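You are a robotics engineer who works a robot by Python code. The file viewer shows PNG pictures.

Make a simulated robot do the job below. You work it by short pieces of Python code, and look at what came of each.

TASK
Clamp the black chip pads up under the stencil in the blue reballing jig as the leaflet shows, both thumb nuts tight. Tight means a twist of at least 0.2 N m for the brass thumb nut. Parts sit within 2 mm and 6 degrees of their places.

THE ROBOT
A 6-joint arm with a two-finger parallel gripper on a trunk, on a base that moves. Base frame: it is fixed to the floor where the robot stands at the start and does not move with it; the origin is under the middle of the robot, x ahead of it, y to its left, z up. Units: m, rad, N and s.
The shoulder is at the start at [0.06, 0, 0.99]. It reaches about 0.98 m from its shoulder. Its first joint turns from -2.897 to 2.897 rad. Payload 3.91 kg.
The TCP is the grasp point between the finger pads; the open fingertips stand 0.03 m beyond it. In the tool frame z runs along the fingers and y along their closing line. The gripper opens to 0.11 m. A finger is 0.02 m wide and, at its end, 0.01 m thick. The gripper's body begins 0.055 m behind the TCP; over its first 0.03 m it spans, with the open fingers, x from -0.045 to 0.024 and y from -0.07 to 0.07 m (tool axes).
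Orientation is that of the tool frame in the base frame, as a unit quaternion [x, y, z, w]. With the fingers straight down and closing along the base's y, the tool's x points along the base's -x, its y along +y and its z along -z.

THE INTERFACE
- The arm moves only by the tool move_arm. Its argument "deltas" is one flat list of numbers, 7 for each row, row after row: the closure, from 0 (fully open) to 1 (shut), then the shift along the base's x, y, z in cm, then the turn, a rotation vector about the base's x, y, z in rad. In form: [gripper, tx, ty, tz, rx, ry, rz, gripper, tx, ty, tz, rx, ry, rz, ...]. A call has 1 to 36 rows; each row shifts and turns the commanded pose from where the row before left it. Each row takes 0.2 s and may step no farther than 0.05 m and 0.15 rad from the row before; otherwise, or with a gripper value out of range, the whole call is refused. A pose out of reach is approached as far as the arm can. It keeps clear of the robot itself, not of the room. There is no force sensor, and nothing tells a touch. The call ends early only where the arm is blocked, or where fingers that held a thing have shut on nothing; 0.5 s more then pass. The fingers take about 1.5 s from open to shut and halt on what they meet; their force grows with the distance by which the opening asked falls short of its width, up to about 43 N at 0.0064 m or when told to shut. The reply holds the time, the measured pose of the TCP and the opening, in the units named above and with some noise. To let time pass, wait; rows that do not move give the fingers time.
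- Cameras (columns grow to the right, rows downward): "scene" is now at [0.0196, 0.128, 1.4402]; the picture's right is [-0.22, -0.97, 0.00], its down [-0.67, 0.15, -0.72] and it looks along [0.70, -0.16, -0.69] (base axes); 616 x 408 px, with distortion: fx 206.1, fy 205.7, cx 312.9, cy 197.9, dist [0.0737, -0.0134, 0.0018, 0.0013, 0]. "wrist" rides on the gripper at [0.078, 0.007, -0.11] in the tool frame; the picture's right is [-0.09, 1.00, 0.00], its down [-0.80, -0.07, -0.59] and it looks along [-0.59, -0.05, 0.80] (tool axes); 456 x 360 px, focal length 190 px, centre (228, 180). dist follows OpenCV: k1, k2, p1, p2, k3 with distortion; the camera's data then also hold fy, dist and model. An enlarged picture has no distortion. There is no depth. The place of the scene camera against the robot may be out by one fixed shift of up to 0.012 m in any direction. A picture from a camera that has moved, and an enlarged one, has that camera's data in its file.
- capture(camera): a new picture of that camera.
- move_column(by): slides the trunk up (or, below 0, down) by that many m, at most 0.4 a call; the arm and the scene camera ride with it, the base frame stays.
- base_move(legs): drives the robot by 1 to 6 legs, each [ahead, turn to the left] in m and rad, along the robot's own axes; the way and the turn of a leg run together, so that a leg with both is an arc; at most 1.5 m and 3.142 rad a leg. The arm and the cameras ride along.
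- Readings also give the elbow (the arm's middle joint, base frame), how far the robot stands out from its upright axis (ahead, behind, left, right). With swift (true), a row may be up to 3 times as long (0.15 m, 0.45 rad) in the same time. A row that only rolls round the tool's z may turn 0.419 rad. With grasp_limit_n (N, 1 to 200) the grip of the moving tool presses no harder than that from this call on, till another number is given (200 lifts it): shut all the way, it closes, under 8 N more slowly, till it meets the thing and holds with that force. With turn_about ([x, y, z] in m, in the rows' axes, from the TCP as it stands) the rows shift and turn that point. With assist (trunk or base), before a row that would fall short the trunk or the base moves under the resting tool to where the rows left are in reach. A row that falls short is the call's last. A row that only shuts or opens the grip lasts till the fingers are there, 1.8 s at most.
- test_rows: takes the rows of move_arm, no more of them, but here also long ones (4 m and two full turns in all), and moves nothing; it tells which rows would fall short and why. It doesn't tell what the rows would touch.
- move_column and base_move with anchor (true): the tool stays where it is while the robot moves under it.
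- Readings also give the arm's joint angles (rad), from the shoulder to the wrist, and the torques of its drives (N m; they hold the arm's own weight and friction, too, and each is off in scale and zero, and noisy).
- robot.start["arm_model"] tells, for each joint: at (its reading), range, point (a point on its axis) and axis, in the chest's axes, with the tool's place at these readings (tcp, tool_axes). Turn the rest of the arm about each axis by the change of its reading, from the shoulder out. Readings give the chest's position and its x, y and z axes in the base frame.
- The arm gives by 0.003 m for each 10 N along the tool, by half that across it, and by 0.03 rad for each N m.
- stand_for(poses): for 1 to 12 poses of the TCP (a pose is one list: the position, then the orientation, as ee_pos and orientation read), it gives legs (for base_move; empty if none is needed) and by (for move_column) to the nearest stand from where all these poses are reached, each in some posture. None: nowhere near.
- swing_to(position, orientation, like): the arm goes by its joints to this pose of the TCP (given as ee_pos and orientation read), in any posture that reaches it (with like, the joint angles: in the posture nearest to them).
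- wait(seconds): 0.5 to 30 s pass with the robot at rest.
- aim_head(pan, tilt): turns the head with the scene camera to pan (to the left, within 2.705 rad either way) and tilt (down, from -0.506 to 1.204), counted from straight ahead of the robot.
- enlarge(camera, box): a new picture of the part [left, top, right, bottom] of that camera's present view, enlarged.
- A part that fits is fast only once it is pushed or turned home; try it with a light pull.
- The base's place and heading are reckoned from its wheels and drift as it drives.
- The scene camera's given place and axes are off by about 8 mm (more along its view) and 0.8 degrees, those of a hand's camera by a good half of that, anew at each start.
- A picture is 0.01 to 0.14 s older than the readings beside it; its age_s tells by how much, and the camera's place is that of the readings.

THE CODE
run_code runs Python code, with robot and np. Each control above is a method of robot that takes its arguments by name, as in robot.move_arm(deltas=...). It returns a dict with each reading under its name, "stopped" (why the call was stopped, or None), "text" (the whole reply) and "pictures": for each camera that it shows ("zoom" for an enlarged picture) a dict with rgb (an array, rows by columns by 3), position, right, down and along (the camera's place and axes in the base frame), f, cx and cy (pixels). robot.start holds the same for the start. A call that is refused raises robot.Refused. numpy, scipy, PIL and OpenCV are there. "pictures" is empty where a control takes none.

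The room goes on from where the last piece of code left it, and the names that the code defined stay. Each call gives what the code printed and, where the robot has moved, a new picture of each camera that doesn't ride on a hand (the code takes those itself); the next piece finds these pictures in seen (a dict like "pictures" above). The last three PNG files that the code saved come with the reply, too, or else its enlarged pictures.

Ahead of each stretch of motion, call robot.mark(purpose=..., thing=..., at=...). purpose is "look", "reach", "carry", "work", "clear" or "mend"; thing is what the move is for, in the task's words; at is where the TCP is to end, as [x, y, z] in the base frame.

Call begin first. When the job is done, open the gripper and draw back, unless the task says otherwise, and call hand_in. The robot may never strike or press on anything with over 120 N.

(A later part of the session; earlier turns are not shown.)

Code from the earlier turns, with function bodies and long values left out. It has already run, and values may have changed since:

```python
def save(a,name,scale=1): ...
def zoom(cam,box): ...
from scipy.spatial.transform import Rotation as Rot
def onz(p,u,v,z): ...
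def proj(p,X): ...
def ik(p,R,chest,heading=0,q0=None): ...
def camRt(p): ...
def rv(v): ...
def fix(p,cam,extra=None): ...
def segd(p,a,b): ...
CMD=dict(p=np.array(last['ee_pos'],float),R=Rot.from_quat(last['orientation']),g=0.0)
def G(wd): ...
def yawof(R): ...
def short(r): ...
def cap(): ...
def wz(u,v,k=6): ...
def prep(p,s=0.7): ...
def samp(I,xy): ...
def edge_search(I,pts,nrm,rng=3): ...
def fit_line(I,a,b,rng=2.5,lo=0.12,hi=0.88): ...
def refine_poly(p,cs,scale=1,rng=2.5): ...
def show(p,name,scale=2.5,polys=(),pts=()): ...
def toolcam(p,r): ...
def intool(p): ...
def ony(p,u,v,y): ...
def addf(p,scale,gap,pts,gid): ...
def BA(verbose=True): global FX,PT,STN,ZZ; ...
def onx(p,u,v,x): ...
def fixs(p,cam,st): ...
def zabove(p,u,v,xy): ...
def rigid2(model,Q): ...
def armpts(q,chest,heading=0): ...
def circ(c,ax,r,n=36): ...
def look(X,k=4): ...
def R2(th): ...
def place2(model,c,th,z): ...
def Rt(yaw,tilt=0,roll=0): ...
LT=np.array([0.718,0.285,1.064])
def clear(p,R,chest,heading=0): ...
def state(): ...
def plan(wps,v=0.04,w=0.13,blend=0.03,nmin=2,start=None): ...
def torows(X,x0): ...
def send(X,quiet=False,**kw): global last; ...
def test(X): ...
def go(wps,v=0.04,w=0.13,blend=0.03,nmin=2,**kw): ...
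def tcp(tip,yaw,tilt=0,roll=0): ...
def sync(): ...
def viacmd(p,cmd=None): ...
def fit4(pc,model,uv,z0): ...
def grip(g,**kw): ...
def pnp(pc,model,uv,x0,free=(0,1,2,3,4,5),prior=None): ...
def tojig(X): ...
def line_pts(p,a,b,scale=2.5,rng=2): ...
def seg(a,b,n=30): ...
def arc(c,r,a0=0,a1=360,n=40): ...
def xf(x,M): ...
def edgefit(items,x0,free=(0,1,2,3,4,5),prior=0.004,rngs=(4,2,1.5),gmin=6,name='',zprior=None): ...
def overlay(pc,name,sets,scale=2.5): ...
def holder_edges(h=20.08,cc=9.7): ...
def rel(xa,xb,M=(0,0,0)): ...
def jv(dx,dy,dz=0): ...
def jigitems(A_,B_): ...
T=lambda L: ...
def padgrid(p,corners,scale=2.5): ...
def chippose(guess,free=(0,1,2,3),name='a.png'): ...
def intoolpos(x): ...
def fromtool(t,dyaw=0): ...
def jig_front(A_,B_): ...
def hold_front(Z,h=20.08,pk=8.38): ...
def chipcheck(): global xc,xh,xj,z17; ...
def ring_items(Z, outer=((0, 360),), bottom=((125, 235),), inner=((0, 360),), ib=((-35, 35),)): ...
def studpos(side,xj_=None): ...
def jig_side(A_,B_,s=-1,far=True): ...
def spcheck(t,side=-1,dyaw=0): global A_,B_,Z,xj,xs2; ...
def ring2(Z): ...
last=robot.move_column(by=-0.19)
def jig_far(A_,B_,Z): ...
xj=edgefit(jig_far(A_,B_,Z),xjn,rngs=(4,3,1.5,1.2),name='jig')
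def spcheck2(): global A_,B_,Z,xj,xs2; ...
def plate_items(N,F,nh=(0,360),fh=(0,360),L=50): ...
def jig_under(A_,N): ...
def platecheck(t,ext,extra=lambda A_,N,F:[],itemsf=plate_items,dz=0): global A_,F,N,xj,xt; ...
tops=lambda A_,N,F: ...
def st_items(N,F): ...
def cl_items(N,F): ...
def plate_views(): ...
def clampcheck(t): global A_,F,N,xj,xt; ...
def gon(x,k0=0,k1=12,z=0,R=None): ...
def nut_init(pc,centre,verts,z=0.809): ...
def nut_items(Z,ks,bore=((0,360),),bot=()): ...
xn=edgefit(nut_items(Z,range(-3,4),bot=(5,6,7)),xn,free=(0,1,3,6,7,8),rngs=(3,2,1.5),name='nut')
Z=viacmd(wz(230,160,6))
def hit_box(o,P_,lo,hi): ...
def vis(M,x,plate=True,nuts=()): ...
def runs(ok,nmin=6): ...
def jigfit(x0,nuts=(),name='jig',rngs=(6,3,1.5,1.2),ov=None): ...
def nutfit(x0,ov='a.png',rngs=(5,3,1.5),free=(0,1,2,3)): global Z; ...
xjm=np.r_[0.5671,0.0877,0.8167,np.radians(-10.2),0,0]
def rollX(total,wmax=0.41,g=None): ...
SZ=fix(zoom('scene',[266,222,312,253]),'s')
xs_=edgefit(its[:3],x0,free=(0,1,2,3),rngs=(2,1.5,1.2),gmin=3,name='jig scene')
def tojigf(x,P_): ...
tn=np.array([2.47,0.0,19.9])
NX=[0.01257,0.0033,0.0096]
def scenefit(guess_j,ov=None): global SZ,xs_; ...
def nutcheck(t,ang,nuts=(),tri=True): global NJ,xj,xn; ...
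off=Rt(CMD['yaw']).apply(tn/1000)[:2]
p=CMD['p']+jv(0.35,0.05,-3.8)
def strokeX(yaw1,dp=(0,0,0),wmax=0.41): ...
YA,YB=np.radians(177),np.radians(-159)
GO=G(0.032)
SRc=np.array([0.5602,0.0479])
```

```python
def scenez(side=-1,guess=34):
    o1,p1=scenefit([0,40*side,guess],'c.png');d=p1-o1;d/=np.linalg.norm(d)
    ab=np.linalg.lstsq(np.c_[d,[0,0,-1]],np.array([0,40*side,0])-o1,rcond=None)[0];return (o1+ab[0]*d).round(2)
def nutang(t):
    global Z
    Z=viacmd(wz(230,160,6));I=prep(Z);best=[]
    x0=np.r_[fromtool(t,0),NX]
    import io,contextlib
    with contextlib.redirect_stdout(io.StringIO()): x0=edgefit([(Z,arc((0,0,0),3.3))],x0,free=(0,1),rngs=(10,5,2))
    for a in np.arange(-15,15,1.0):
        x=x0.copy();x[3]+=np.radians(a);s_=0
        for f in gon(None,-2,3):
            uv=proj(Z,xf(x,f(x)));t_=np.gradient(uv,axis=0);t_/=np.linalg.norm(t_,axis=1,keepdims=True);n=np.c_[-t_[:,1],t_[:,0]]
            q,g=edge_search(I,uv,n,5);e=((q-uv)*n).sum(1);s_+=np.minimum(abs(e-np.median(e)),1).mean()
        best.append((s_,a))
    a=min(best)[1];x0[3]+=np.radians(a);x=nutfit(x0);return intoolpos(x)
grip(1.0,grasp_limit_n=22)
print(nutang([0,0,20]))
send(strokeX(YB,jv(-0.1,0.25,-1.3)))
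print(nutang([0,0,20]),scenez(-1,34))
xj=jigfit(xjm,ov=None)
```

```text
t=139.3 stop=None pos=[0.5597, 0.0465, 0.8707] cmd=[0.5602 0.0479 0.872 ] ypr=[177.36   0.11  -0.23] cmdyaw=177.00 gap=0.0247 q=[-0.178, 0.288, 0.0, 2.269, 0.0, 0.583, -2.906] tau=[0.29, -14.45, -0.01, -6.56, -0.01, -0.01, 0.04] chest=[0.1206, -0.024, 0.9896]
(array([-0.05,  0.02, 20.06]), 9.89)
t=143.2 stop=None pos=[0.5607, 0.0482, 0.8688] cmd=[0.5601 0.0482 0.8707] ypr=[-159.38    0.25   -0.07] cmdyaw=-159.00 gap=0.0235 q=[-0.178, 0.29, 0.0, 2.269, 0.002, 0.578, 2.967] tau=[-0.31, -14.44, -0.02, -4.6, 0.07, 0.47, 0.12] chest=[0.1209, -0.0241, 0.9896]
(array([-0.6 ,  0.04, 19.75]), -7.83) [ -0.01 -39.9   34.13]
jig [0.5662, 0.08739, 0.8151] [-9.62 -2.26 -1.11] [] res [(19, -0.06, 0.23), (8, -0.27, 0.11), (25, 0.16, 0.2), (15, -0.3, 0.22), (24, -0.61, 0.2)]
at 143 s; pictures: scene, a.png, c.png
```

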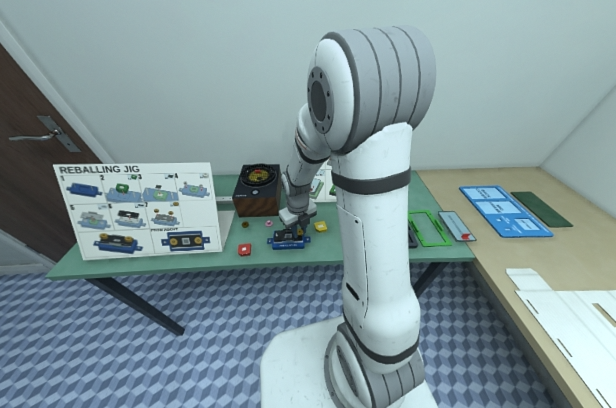

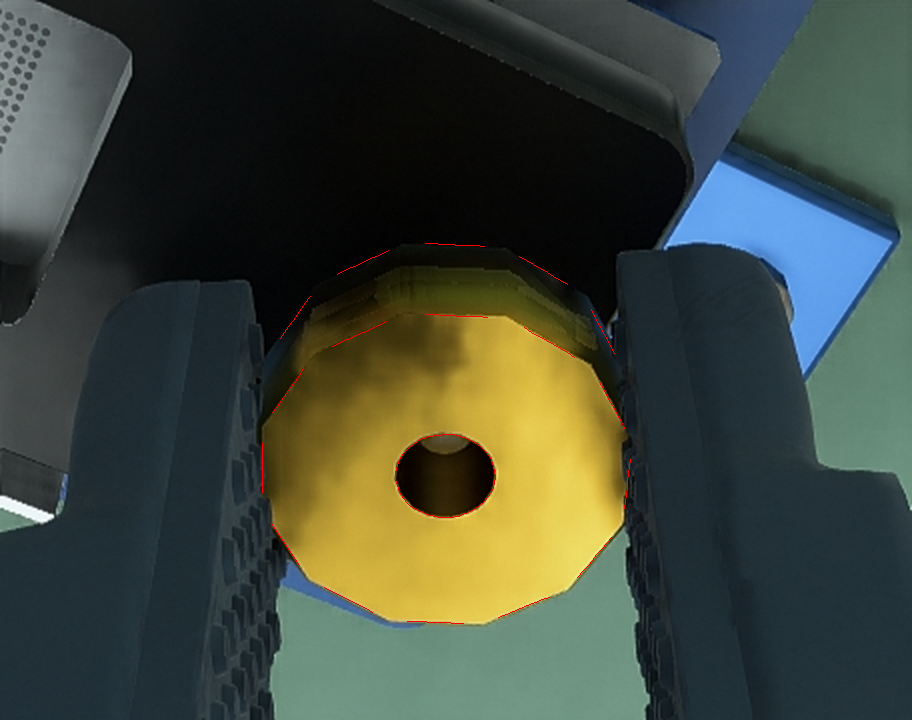

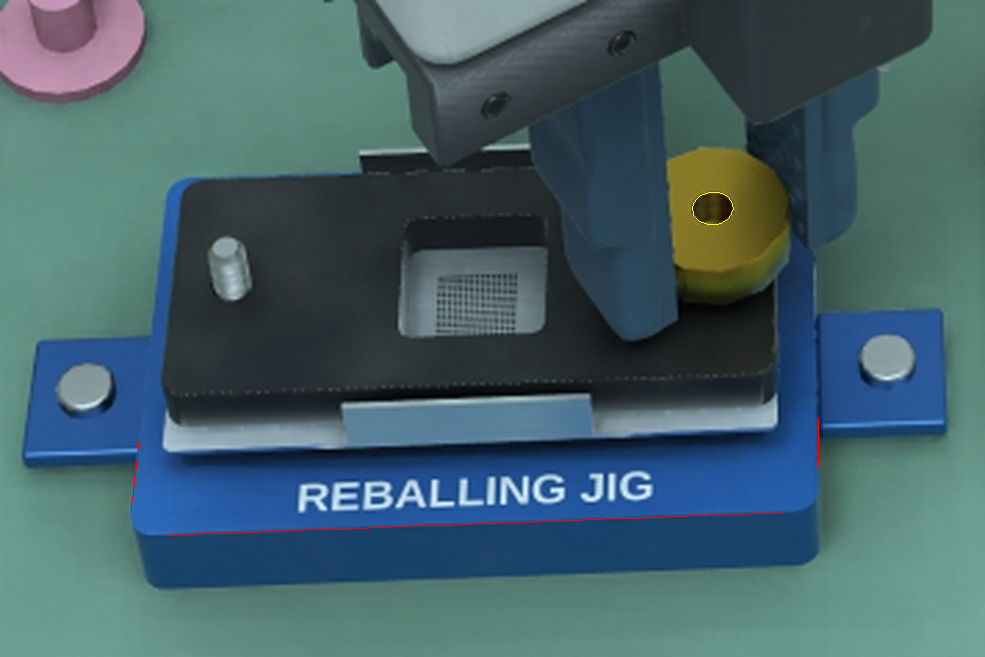

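```python
def cycle(side,zg,up=0.0,down=0.9,yb=None,lim=22):
    grip(GO,quiet=True)
    send(strokeX(YA,jv(0,0,up)),quiet=True);t0=last['joint torques'][6]
    a0=nutang([0,0,(CMD['p'][2]-0.8167)*1000-zg])
    grip(1.0,grasp_limit_n=lim,quiet=True);g0=last['finger_gap']
    a1=nutang([0,0,(CMD['p'][2]-0.8167)*1000-zg])
    send(strokeX(YB if yb is None else yb,jv(0,0,-down)))
    a2=nutang([0,0,(CMD['p'][2]-0.8167)*1000-zg+down]);z=scenez(side,zg-down)
    print('open',a0,'tau7',t0,'| shut',a1,g0,'| end',a2,'top',z);return z[2]
zt=34.13
for i in range(2):
    z_=cycle(-1,zt,up=0.3)
    ok=(zt-z_>0.7) and last['joint torques'][6]<0.2 and not last['stopped'];zt=z_
    if not ok:break
```

```text
t=153.2 stop=None pos=[0.5594, 0.0477, 0.8681] cmd=[0.5601 0.0482 0.8701] ypr=[-158.91   -0.07   -0.25] cmdyaw=-159.00 gap=0.025 q=[-0.178, 0.291, 0.0, 2.269, 0.005, 0.581, 2.958] tau=[-0.69, -18.65, 0.03, -7.85, -0.01, 0.42, 0.1] chest=[0.1212, -0.024, 0.9895]
open (array([ 0.36,  0.41, 19.83]), -13.98) tau7 0.06 | shut (array([ 0.13,  0.05, 19.37]), -14.6) 0.025 | end (array([-0.16,  0.03, 19.75]), -13.57) top [ -0.   -39.92  33.13]
t=163.3 stop=None pos=[0.5587, 0.048, 0.8694] cmd=[0.5601 0.0482 0.8695] ypr=[-159.13    0.      0.  ] cmdyaw=-159.00 gap=0.0233 q=[-0.178, 0.291, 0.0, 2.271, 0.002, 0.579, 2.964] tau=[0.23, -14.39, 0.14, -6.29, -0.07, 0.18, 0.06] chest=[0.1206, -0.024, 0.9896]
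open (array([ 0.3 ,  0.57, 20.05]), 10.02) tau7 0.09 | shut (array([ 0.39,  0.03, 20.82]), 7.88) 0.0233 | end (array([ 0.26,  0.02, 20.95]), 7.92) top [ -0.   -39.91  32.19]
at 163 s; pictures: scene, a.png, c.png
```

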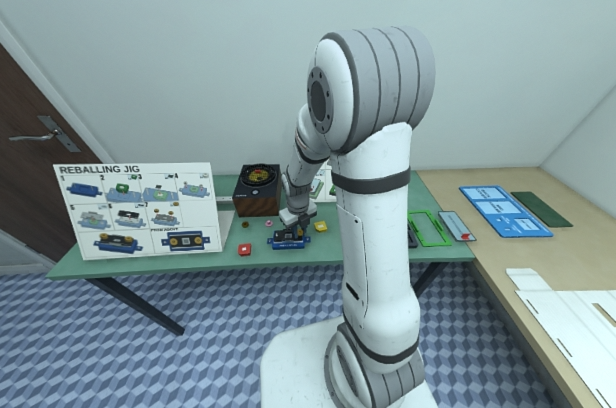

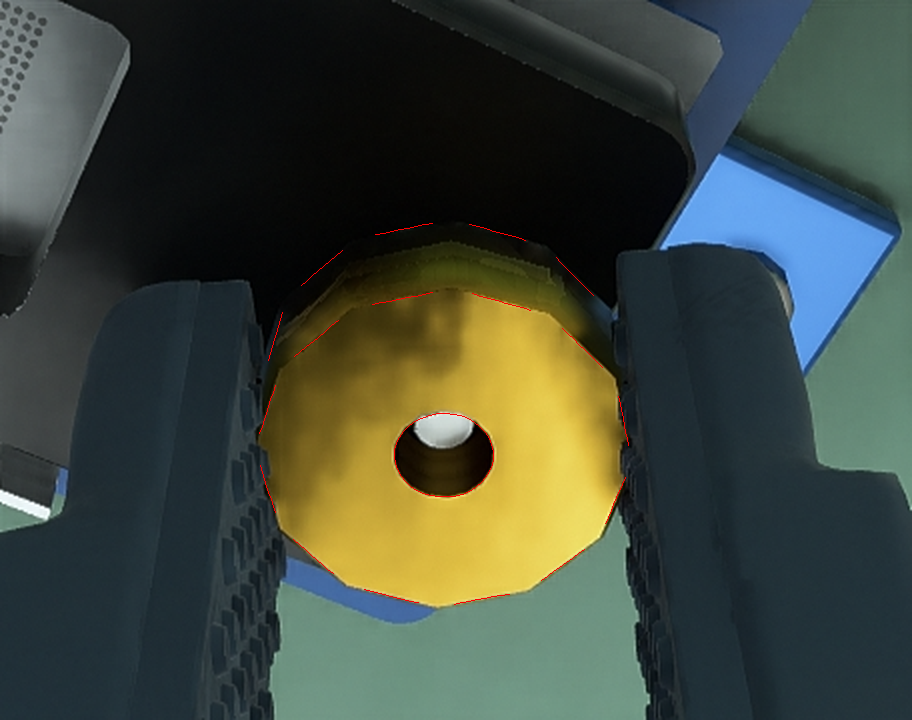

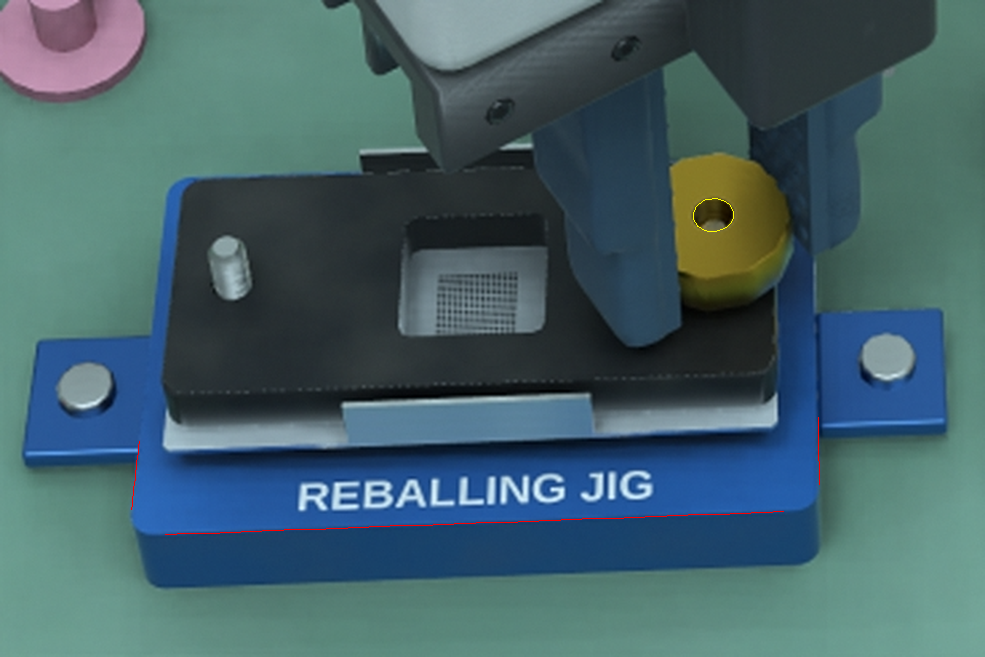

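```python
zt=cycle(-1,zt,up=0.3,down=0.8,lim=15)
```

```text
t=172.5 stop=None pos=[0.5589, 0.0486, 0.8678] cmd=[0.5601 0.0482 0.869 ] ypr=[-159.38    0.23    0.04] cmdyaw=-159.00 gap=0.0255 q=[-0.18, 0.291, 0.0, 2.274, -0.002, 0.571, 2.971] tau=[-0.43, -14.44, 0.23, -4.47, 0.02, 0.56, 0.08] chest=[0.1209, -0.0241, 0.9896]
open (array([ 0.19,  0.25, 20.57]), 2.11) tau7 0.07 | shut (array([ 0.06,  0.02, 21.04]), 1.96) 0.0255 | end (array([ 0.02,  0.04, 20.92]), 2.98) top [ -0.   -39.91  31.23]
at 172 s; pictures: scene, a.png, c.png
```

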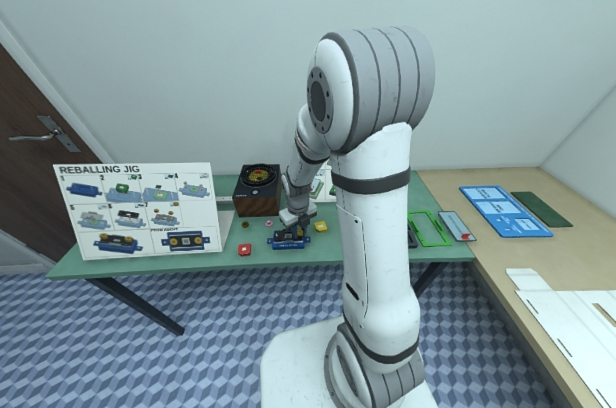

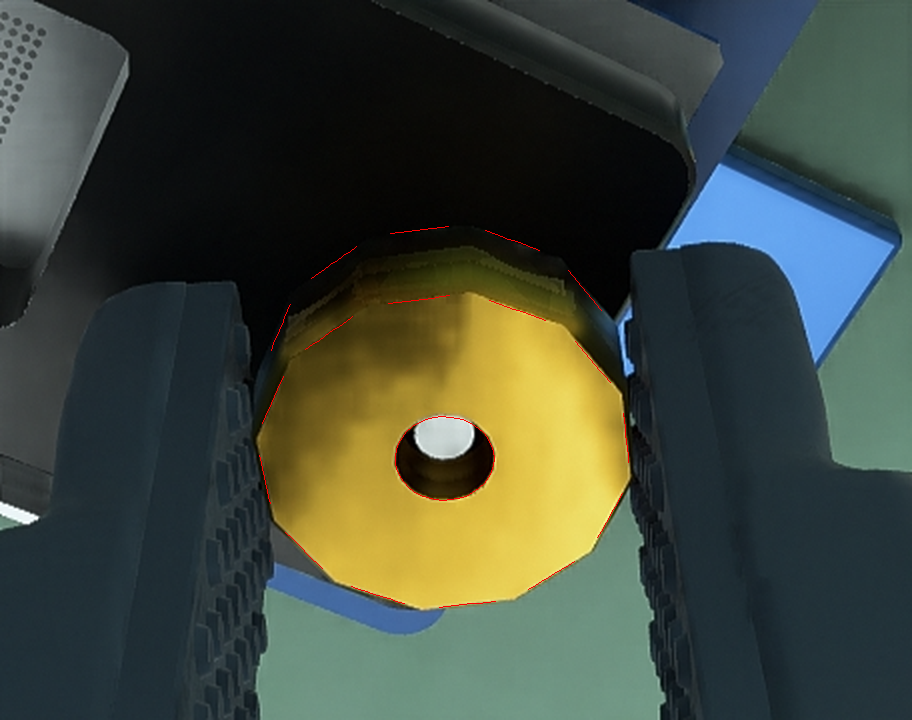

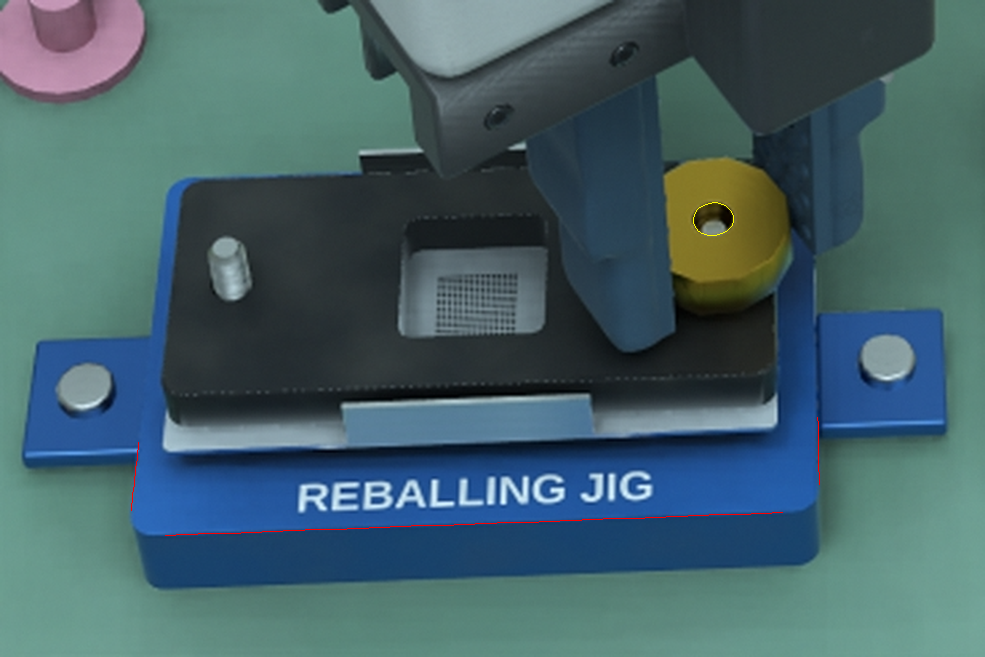

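```python
grip(GO,quiet=True)
send(strokeX(np.radians(136.5)),quiet=True);print('tau7 free',last['joint torques'][6])
grip(1.0,grasp_limit_n=25)
print(nutang([0,0,21]))
def step(deg,side=-1):
    x=state();n=int(np.ceil(abs(deg)/22));X=[]
    for i in range(n): x[3]-=np.radians(deg)/n;X.append(x.copy())
    send(X,quiet=True);R=Rot.from_quat(last['orientation']);yw=np.degrees((R*Rot.from_quat([0,1,0,0]).inv()).as_euler('ZYX'))[0]
    a=nutang([0,0,21]);print(f"cmd {np.degrees(CMD['yaw']):.1f} lag {yw-np.degrees(CMD['yaw']):.2f} tau {last['joint torques']} gap {last['finger_gap']} nut {a} stop {last['stopped']}");return last['joint torques'][6],a[1]
t7,a0=step(40)
while t7<0.17 and CMD['yaw']>np.radians(-138):
    t7,a=step(20)
    if abs((a-a0+15)%30-15)>4: break
    a0=a
save(zoom('scene',[266,222,312,253])['rgb'],'c.png',1.6)
```

```text
tau7 free 0.13
t=178.1 stop=None pos=[0.5594, 0.0483, 0.867] cmd=[0.5601 0.0482 0.869 ] ypr=[136.57   0.17  -0.19] cmdyaw=136.50 gap=0.0232 q=[-0.182, 0.293, 0.0, 2.272, -0.003, 0.572, -2.189] tau=[0.1, -15.62, 0.05, -7.32, -0.09, 0.05, 0.08] chest=[0.1207, -0.024, 0.9896]
(array([ 0.5 ,  0.05, 20.44]), 7.22)
cmd 96.5 lag -0.01 tau [0.12, -17.25, 0.19, -8.59, -0.14, -0.18, 0.09] gap 0.0232 nut (array([ 0.6 ,  0.04, 20.27]), 7.35) stop None
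cmd 76.5 lag -0.06 tau [1.04, -17.53, 0.14, -7.59, -0.41, 0.67, 0.06] gap 0.0232 nut (array([ 0.68,  0.03, 20.13]), 7.23) stop None
cmd 56.5 lag 0.06 tau [0.76, -17.81, 0.19, -7.34, -0.33, 0.52, 0.12] gap 0.0232 nut (array([ 0.68,  0.04, 20.12]), 7.15) stop None
cmd 36.5 lag -0.03 tau [1.11, -17.9, -0.01, -7.54, -0.18, 0.59, 0.17] gap 0.0232 nut (array([ 0.71,  0.01, 20.08]), 6.98) stop None
at 182 s; pictures: scene, a.png, c.png
```

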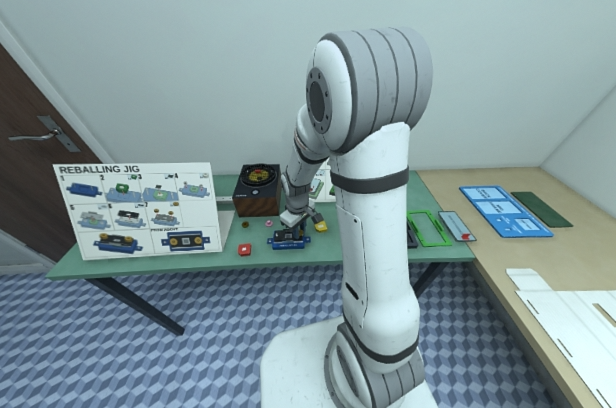

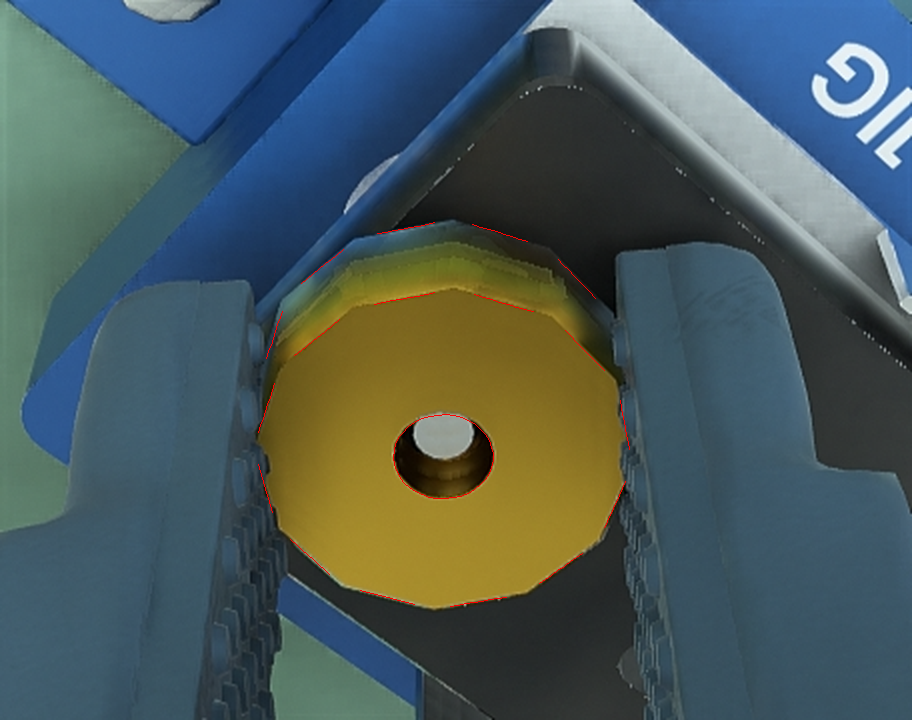

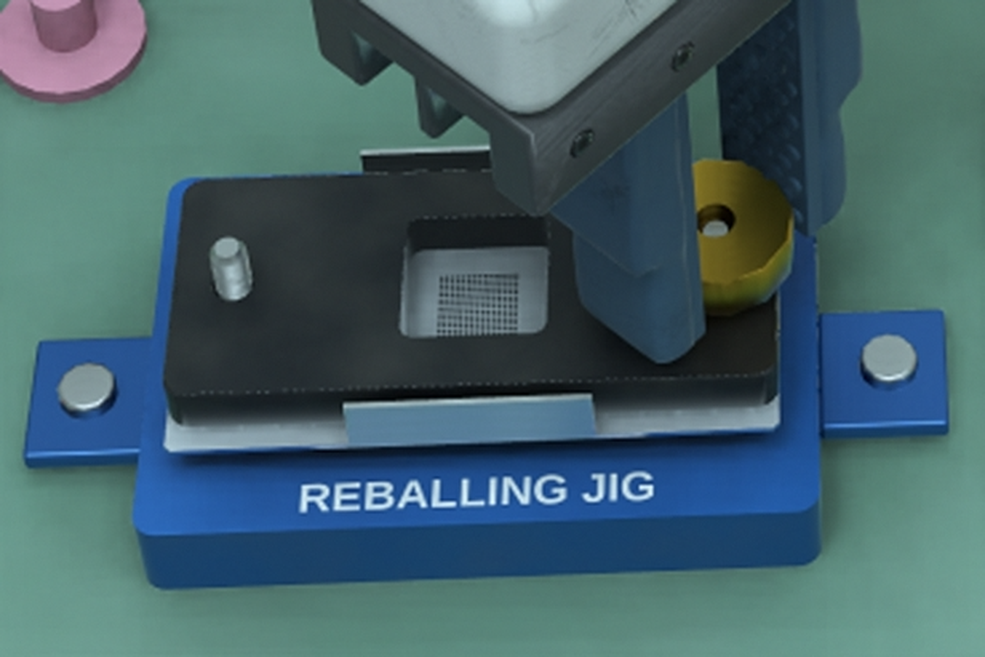

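```python
for i in range(6):
    t7,a=step(15)
    if abs((a-a0+15)%30-15)>4 or t7>0.33: break
    a0=a
```

```text
cmd 21.5 lag 0.40 tau [-0.25, -17.47, -0.05, -7.78, 0.05, 0.61, 0.27] gap 0.0232 nut (array([ 0.71,  0.01, 20.07]), 7.08) stop None
cmd 6.5 lag 1.07 tau [-0.21, -18.36, 0.06, -7.61, 0.56, 0.49, 0.33] gap 0.0233 nut (array([ 0.56,  0.03, 20.23]), 8.66) stop None
cmd -8.5 lag 0.82 tau [0.12, -18.26, 0.19, -7.68, 0.49, 0.22, 0.44] gap 0.0234 nut (array([ 0.25,  0.02, 20.48]), 12.94) stop None
at 183 s; pictures: scene, a.png
```

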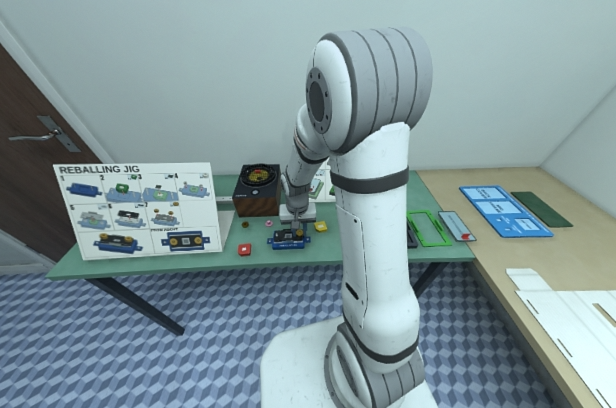

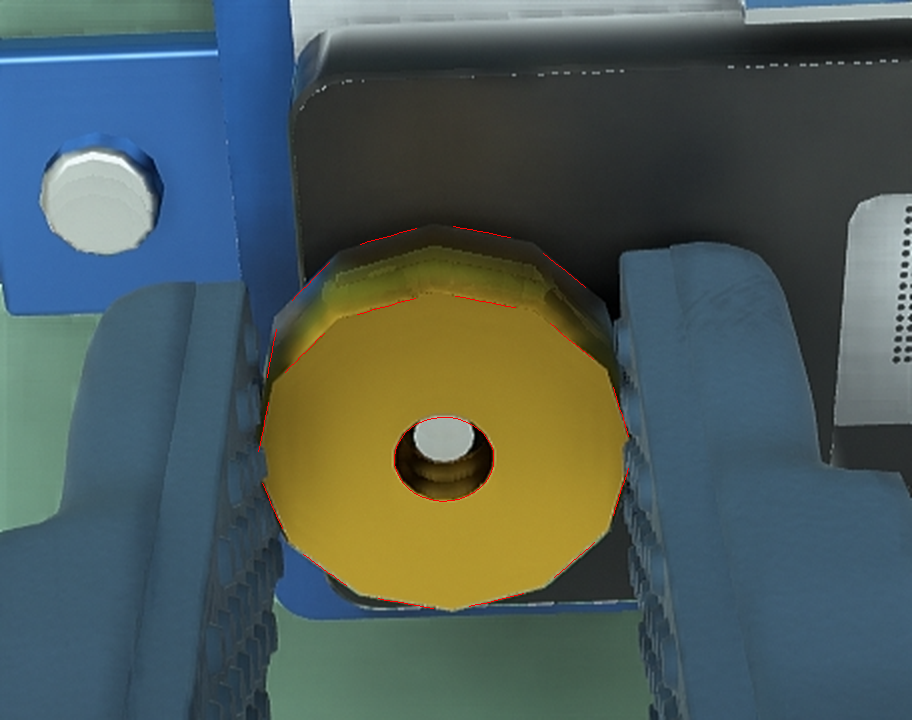

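```python
o1,p1=scenefit([0,-40,30.8])
SL=fix(zoom('scene',[228,212,262,235]),'s');save(SL['rgb'],'a.png',2)
SH=zoom('scene',[200,110,380,262]);save(SH['rgb'],'b.png',2.5)
w=cap();save(w['rgb'],'c.png',2.5)
print(proj(viacmd(w),np.array([[0.669,0.240,0.8133]])),proj(SL,np.array([[0.669,0.240,0.8133]]))*2)
```

```text
[[414.0501 197.2254]] [[602.4052 420.8504]]
at 183 s; pictures: a.png, b.png, c.png
```

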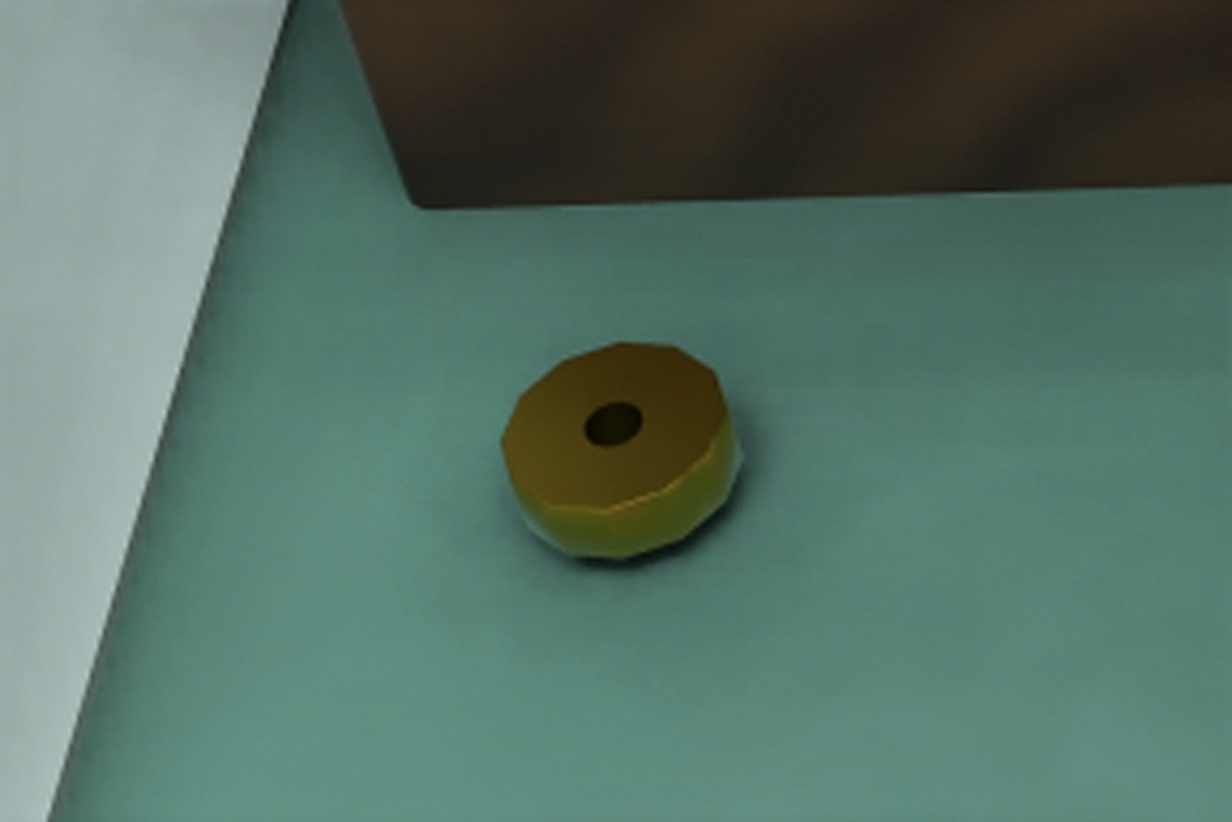

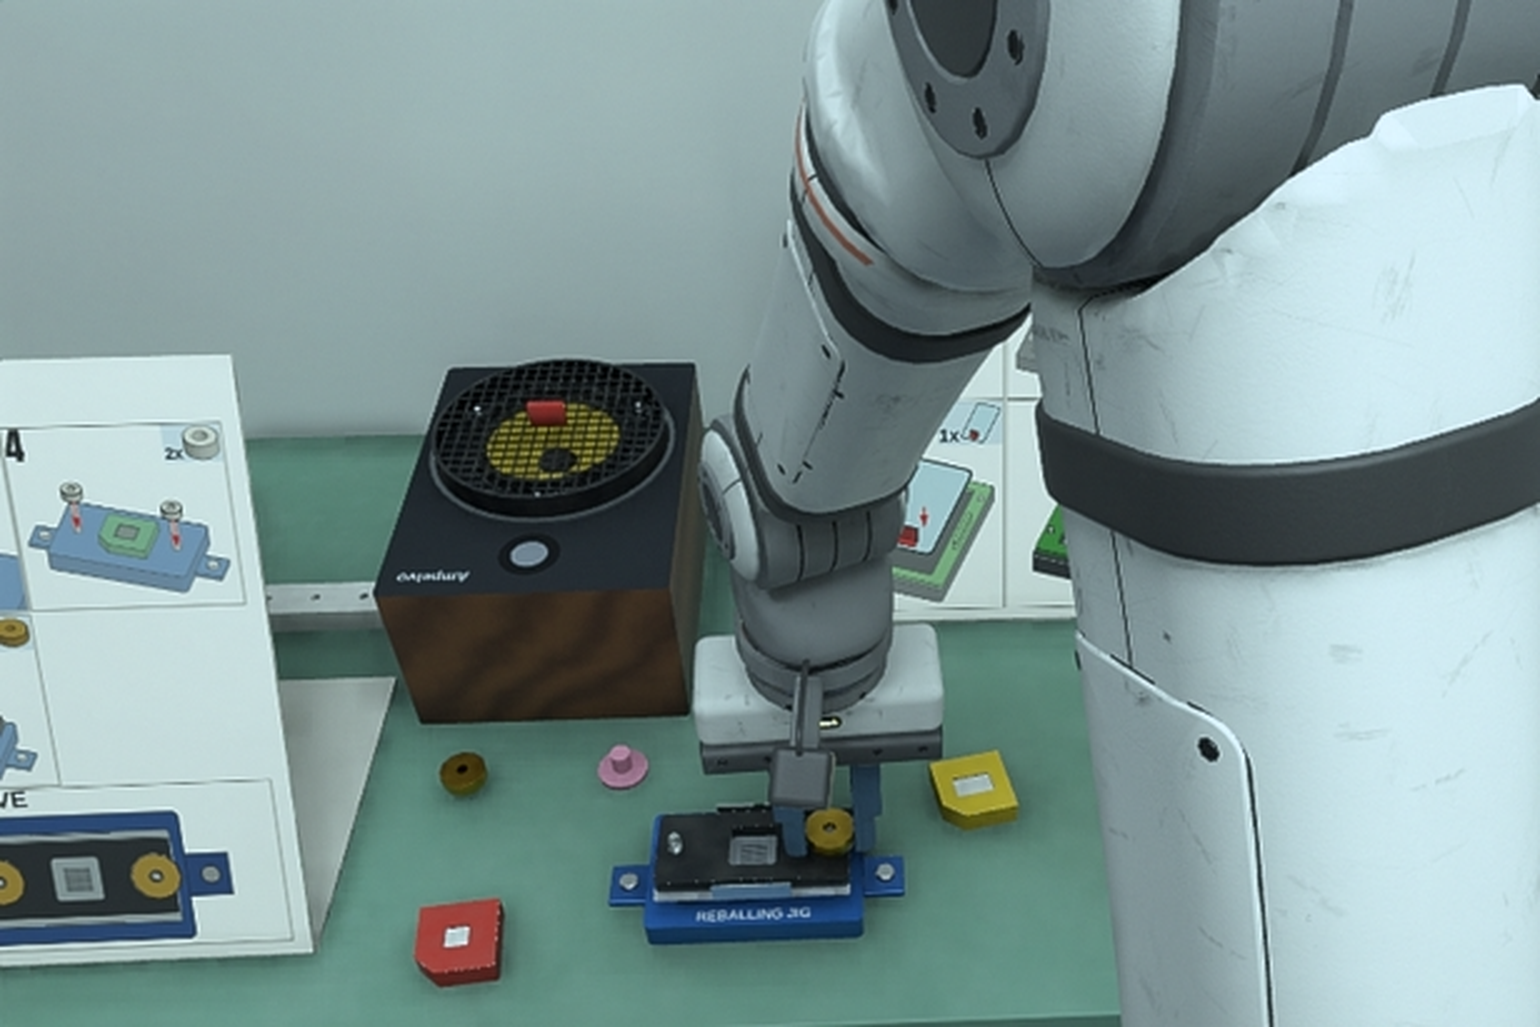

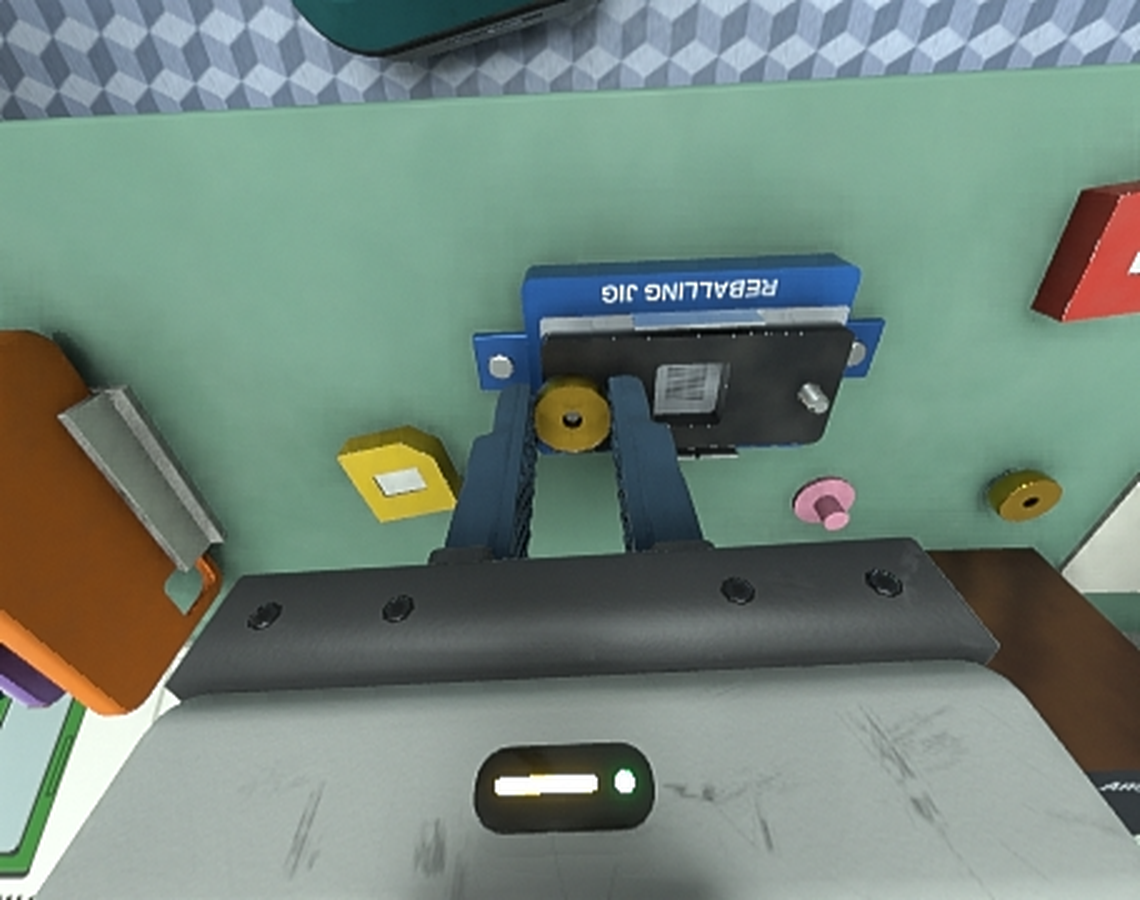

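```python
xj=jigfit(np.r_[xjm[:3],xjm[3]-np.radians(0.8),0,0],nuts=(-1,),rngs=(4,2,1.5,1.2))
WL=viacmd(wz(418,205,6));save(WL['rgb'],'a.png',2.5)
SB=fix(zoom('scene',[268,186,332,230]),'s')
xt_=fromtool([0,0,0]);
def boxe(x0,x1,y0,y1,z0,z1): return [seg((x0,y,z),(x1,y,z)) for y in(y0,y1) for z in (z0,z1)]+[seg((x,y0,z),(x,y1,z)) for x in(x0,x1) for z in (z0,z1)]+[seg((x,y,z0),(x,y,z1)) for x in(x0,x1) for y in (y0,y1)]
xt_[:3]=xf(xs_,tojigf(xj,xt_[:3])/1000);xt_[3]+=xs_[3]-xj[3]
overlay(SB,'b.png',[(xt_,boxe(-24,24,-55.5,55.5,55,70)),(xt_,boxe(-24,24,-55.5,55.5,70,105))],scale=2.2)
SHf=fix(SH,'s');wv=viacmd(w)
def onj(pc,x,u,v,z):
    o=tojigf(x,np.array(pc['position']));p_=tojigf(x,onz(pc,u,v,0.8));return (o+(p_-o)*(z-o[2])/(p_[2]-o[2])).round(1)
print('nut',onj(SL,xs_,613/2,424/2,-3.2),onj(wv,xj,1031/2.5,501/2.5,-3.2))
print('speaker bl',onj(SL,xs_,412/2,208/2,-16.3),onj(wv,xj,1037/2.5,548/2.5,-16.3),'br',onj(SHf,xs_,688/2.5,714/2.5,-16.3),onj(SL,xs_,1230/2,185/2,-16.3))
print('speaker tl',onj(SHf,xs_,376/2.5,596/2.5,88),'tr',onj(SHf,xs_,671/2.5,588/2.5,88),onj(wv,xj,1085/2.5,772/2.5,88))
print('leaf base rear',onj(SHf,xs_,396/2.5,679/2.5,-15),onj(wv,xj,1063/2.5,566/2.5,-15),'front',onj(SHf,xs_,313/2.5,950/2.5,-15),'top',onj(SHf,xs_,229/2.5,355/2.5,247.5),tojigf(xjm,np.array(LT)))
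```

```text
jig [0.56801, 0.08752, 0.81704] [-11.02   0.01   0.02] [] res [(42, 0.0, 0.12), (13, 0.03, 0.17), (45, -0.0, 0.15), (24, -0.17, 0.17)]

nut [ 74.8 167.8  -3.2] [ 74.4 169.   -3.2]
speaker bl [120.8 203.6 -16.3] [122.3 207.3 -16.3] br [122.   46.2 -16.3] [120.3 104.1 -16.3]
speaker tl [121.7 202.7  88. ] tr [121.5  44.1  88. ] [125.7 145.6  88. ]
leaf base rear [156.7 225.5 -15. ] [136.3 227.9 -15. ] front [-31.9 226.  -15. ] top [116.6 226.8 247.5] [113.5763 220.9039 247.3   ]
at 183 s; pictures: a.png, b.png
```

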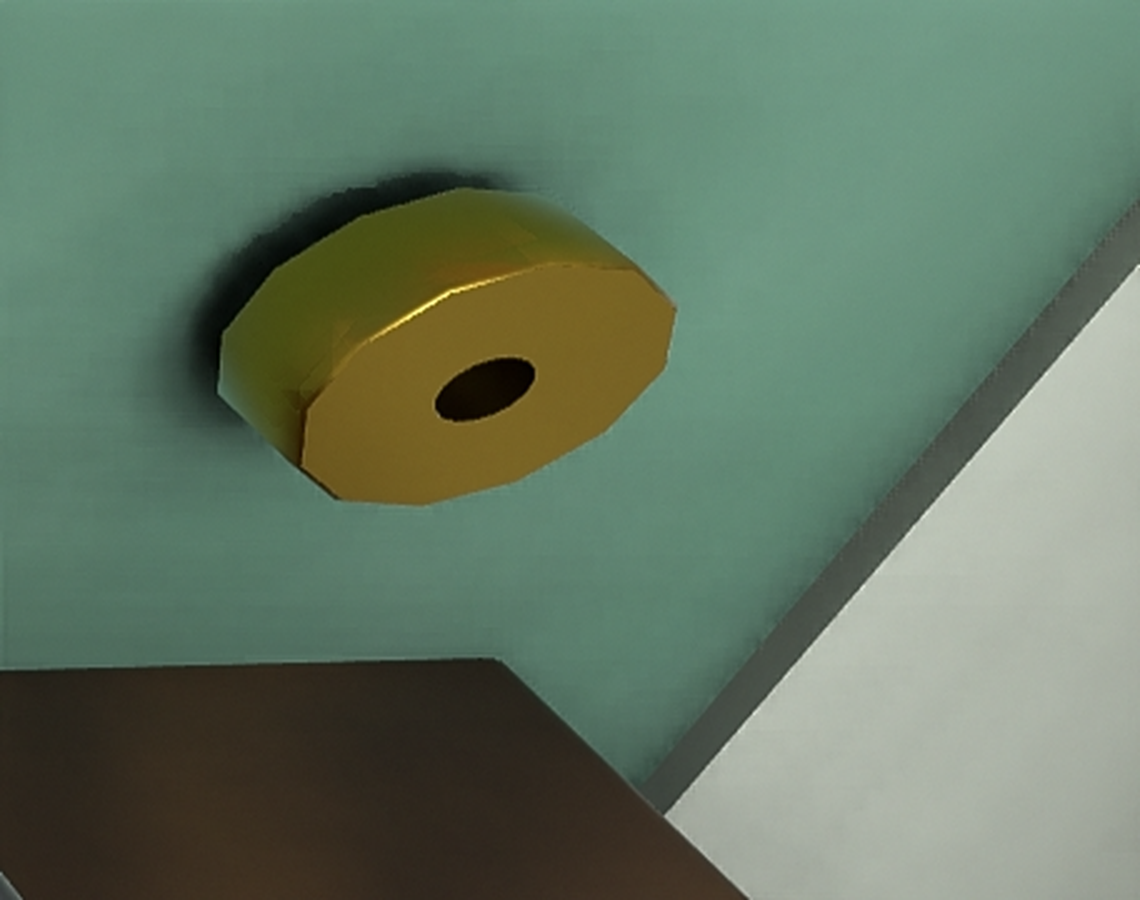

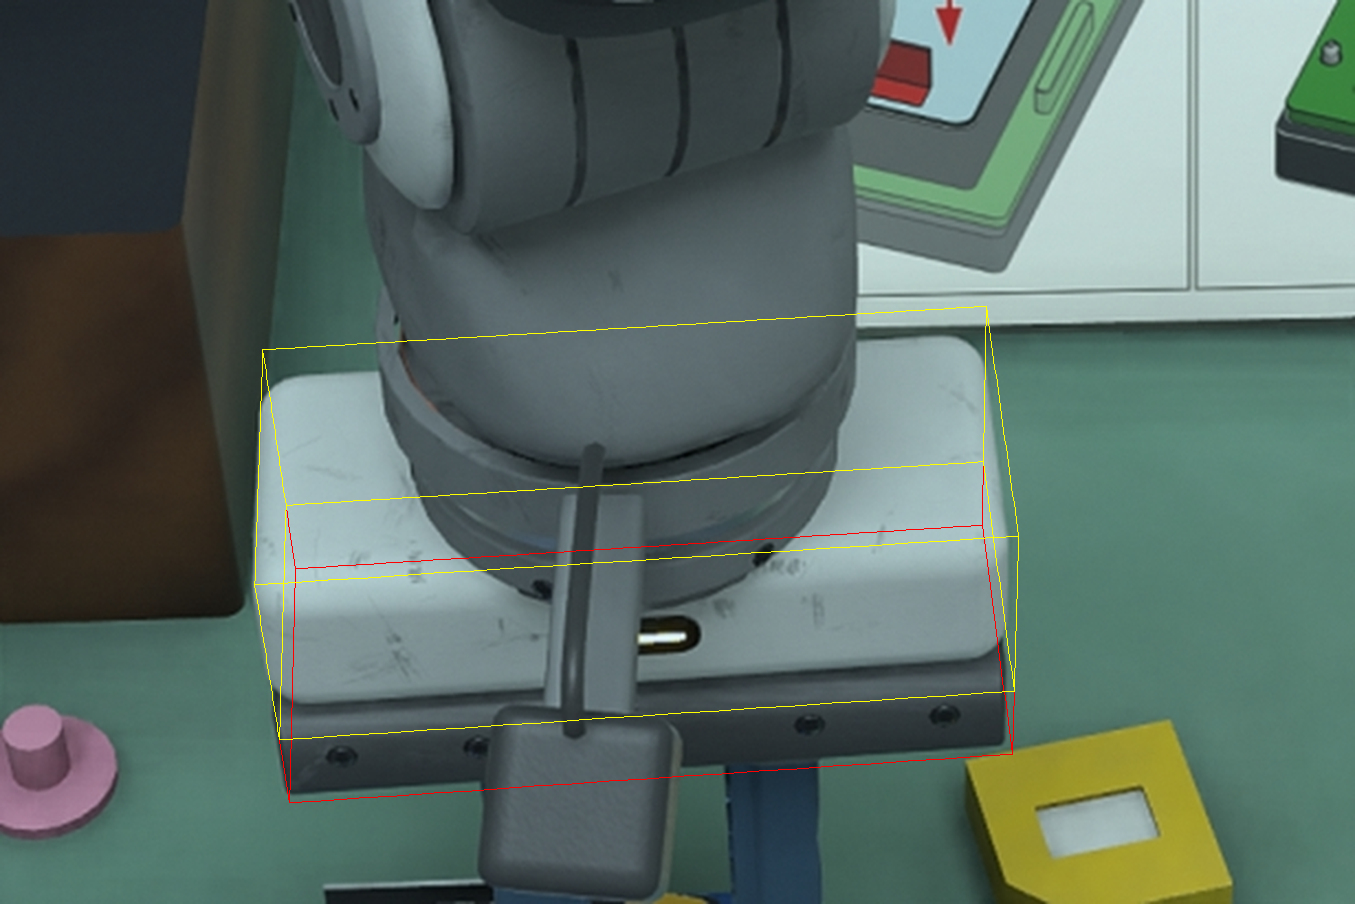

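```python
J_=lambda a,b,c:xf(xjm,np.array([a,b,c])/1000)
yl=np.radians(-5)
print(clear(J_(71.6,168.4,17),Rt(yl),last['chest position'],0.01))
q_,e_,A=ik(J_(71.6,168.4,17),Rt(yl),np.array(last['chest position']),0.01);print([tojigf(xjm,a).round(0) for a in A])
robot.mark(purpose='clear',thing='brass thumb nut',at=(CMD['p']+[0,0,0.026]).tolist())
grip(G(0.036),grasp_limit_n=200)
print(nutang([0,0,21]),scenez(-1,30.8))
X=plan([(CMD['p']+[0,0,0.03],),(J_(58,135,72),yl),(J_(69,163,37),yl)],v=0.03,blend=0.012)
print(test(X));print(np.array([tojigf(xjm,x[:3]) for x in X]).round(0))
```

```text
{'q': array([-0.49,  0.66,  0.  ,  1.73,  0.  ,  0.75,  0.59]), 'err': np.float64(0.0), 'forearm': np.float64(0.072), 'wall': np.float64(0.28), 'cam_leaf': np.float64(0.177)}
[array([-361., -179.,   14.]), array([-361., -179.,  174.]), array([-304., -133.,  269.]), array([-147.,   -7.,  467.]), array([-62.,  61., 406.]), array([ 72., 168., 222.]), array([ 72., 168., 152.])]
t=184.7 stop=None pos=[0.5585, 0.0476, 0.8676] cmd=[0.5601 0.0482 0.869 ] ypr=[-8.49  0.1  -0.24] cmdyaw=-8.50 gap=0.0355 q=[-0.182, 0.295, 0.0, 2.267, -0.003, 0.583, 0.342] tau=[0.24, -14.6, 0.2, -6.1, -0.07, 0.0, 0.08] chest=[0.1198, -0.025, 0.9901]
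(array([-0.47, -0.13, 21.  ]), 13.92) [ -0.   -39.91  30.92]
every row is in reach
[[  0. -40.  62.]
 [  1. -38.  79.]
 [  9. -14.  81.]
 [ 18.  14.  79.]
 [ 27.  41.  78.]
 [ 36.  69.  76.]
 [ 45.  96.  74.]
 [ 54. 124.  73.]
 [ 62. 145.  59.]
 [ 67. 157.  44.]
 [ 69. 163.  37.]]
at 185 s; pictures: scene, a.png, c.png
```

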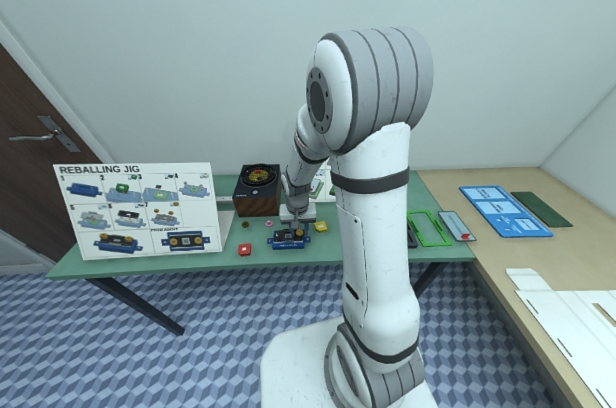

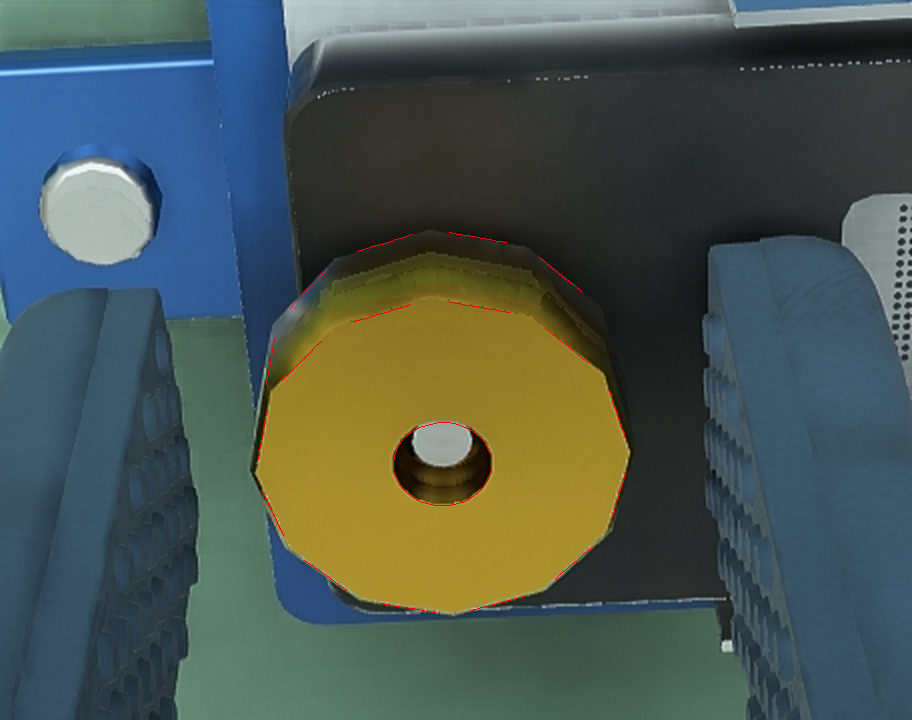

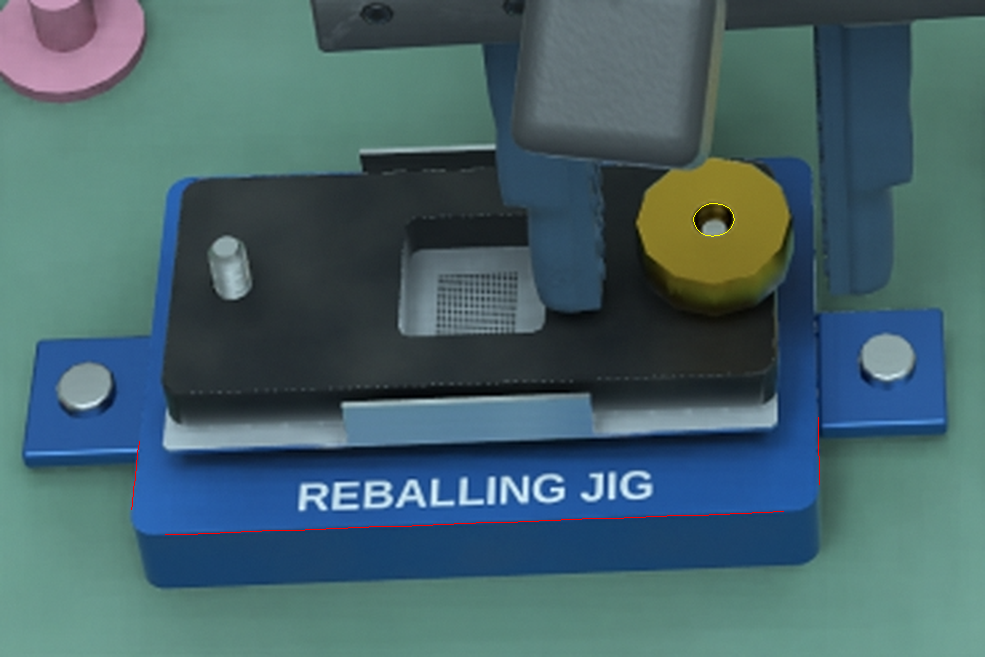

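```python
X=plan([(CMD['p']+[0,0,0.032],),(J_(58,135,70),yl),(J_(69,163,37),yl)],v=np.array([0.018,0.035,0.016]),blend=0.015)
robot.mark(purpose='reach',thing='brass thumb nut',at=J_(71.6,168.4,17.5).tolist())
send(X)
tL=intoolpos(np.r_[J_(74.6,168.4,-3.2),0])[0];print(tL)
tL,aL=nutang(tL);print(tL,aL,tojigf(xjm,fromtool(tL)[:3]))
save(cap()['rgb'],'b.png',2);save(zoom('scene',[190,130,310,262])['rgb'],'c.png',2)
```

```text
t=187.5 stop=None pos=[0.662, 0.2361, 0.8515] cmd=[0.6639 0.2359 0.8537] ypr=[-4.82  0.45 -0.25] cmdyaw=-5.00 gap=0.0355 q=[-0.485, 0.618, 0.0, 1.744, 0.002, 0.787, 0.578] tau=[0.41, -23.08, 0.05, -7.29, -0.01, 0.0, 0.05] chest=[0.1199, -0.0249, 0.9901]
[-6.07  4.87 40.2 ]
[-5.98  4.48 38.91] -12.8 [ 74.5494 168.0035  -1.91  ]
at 187 s; pictures: scene, a.png, b.png, c.png
```

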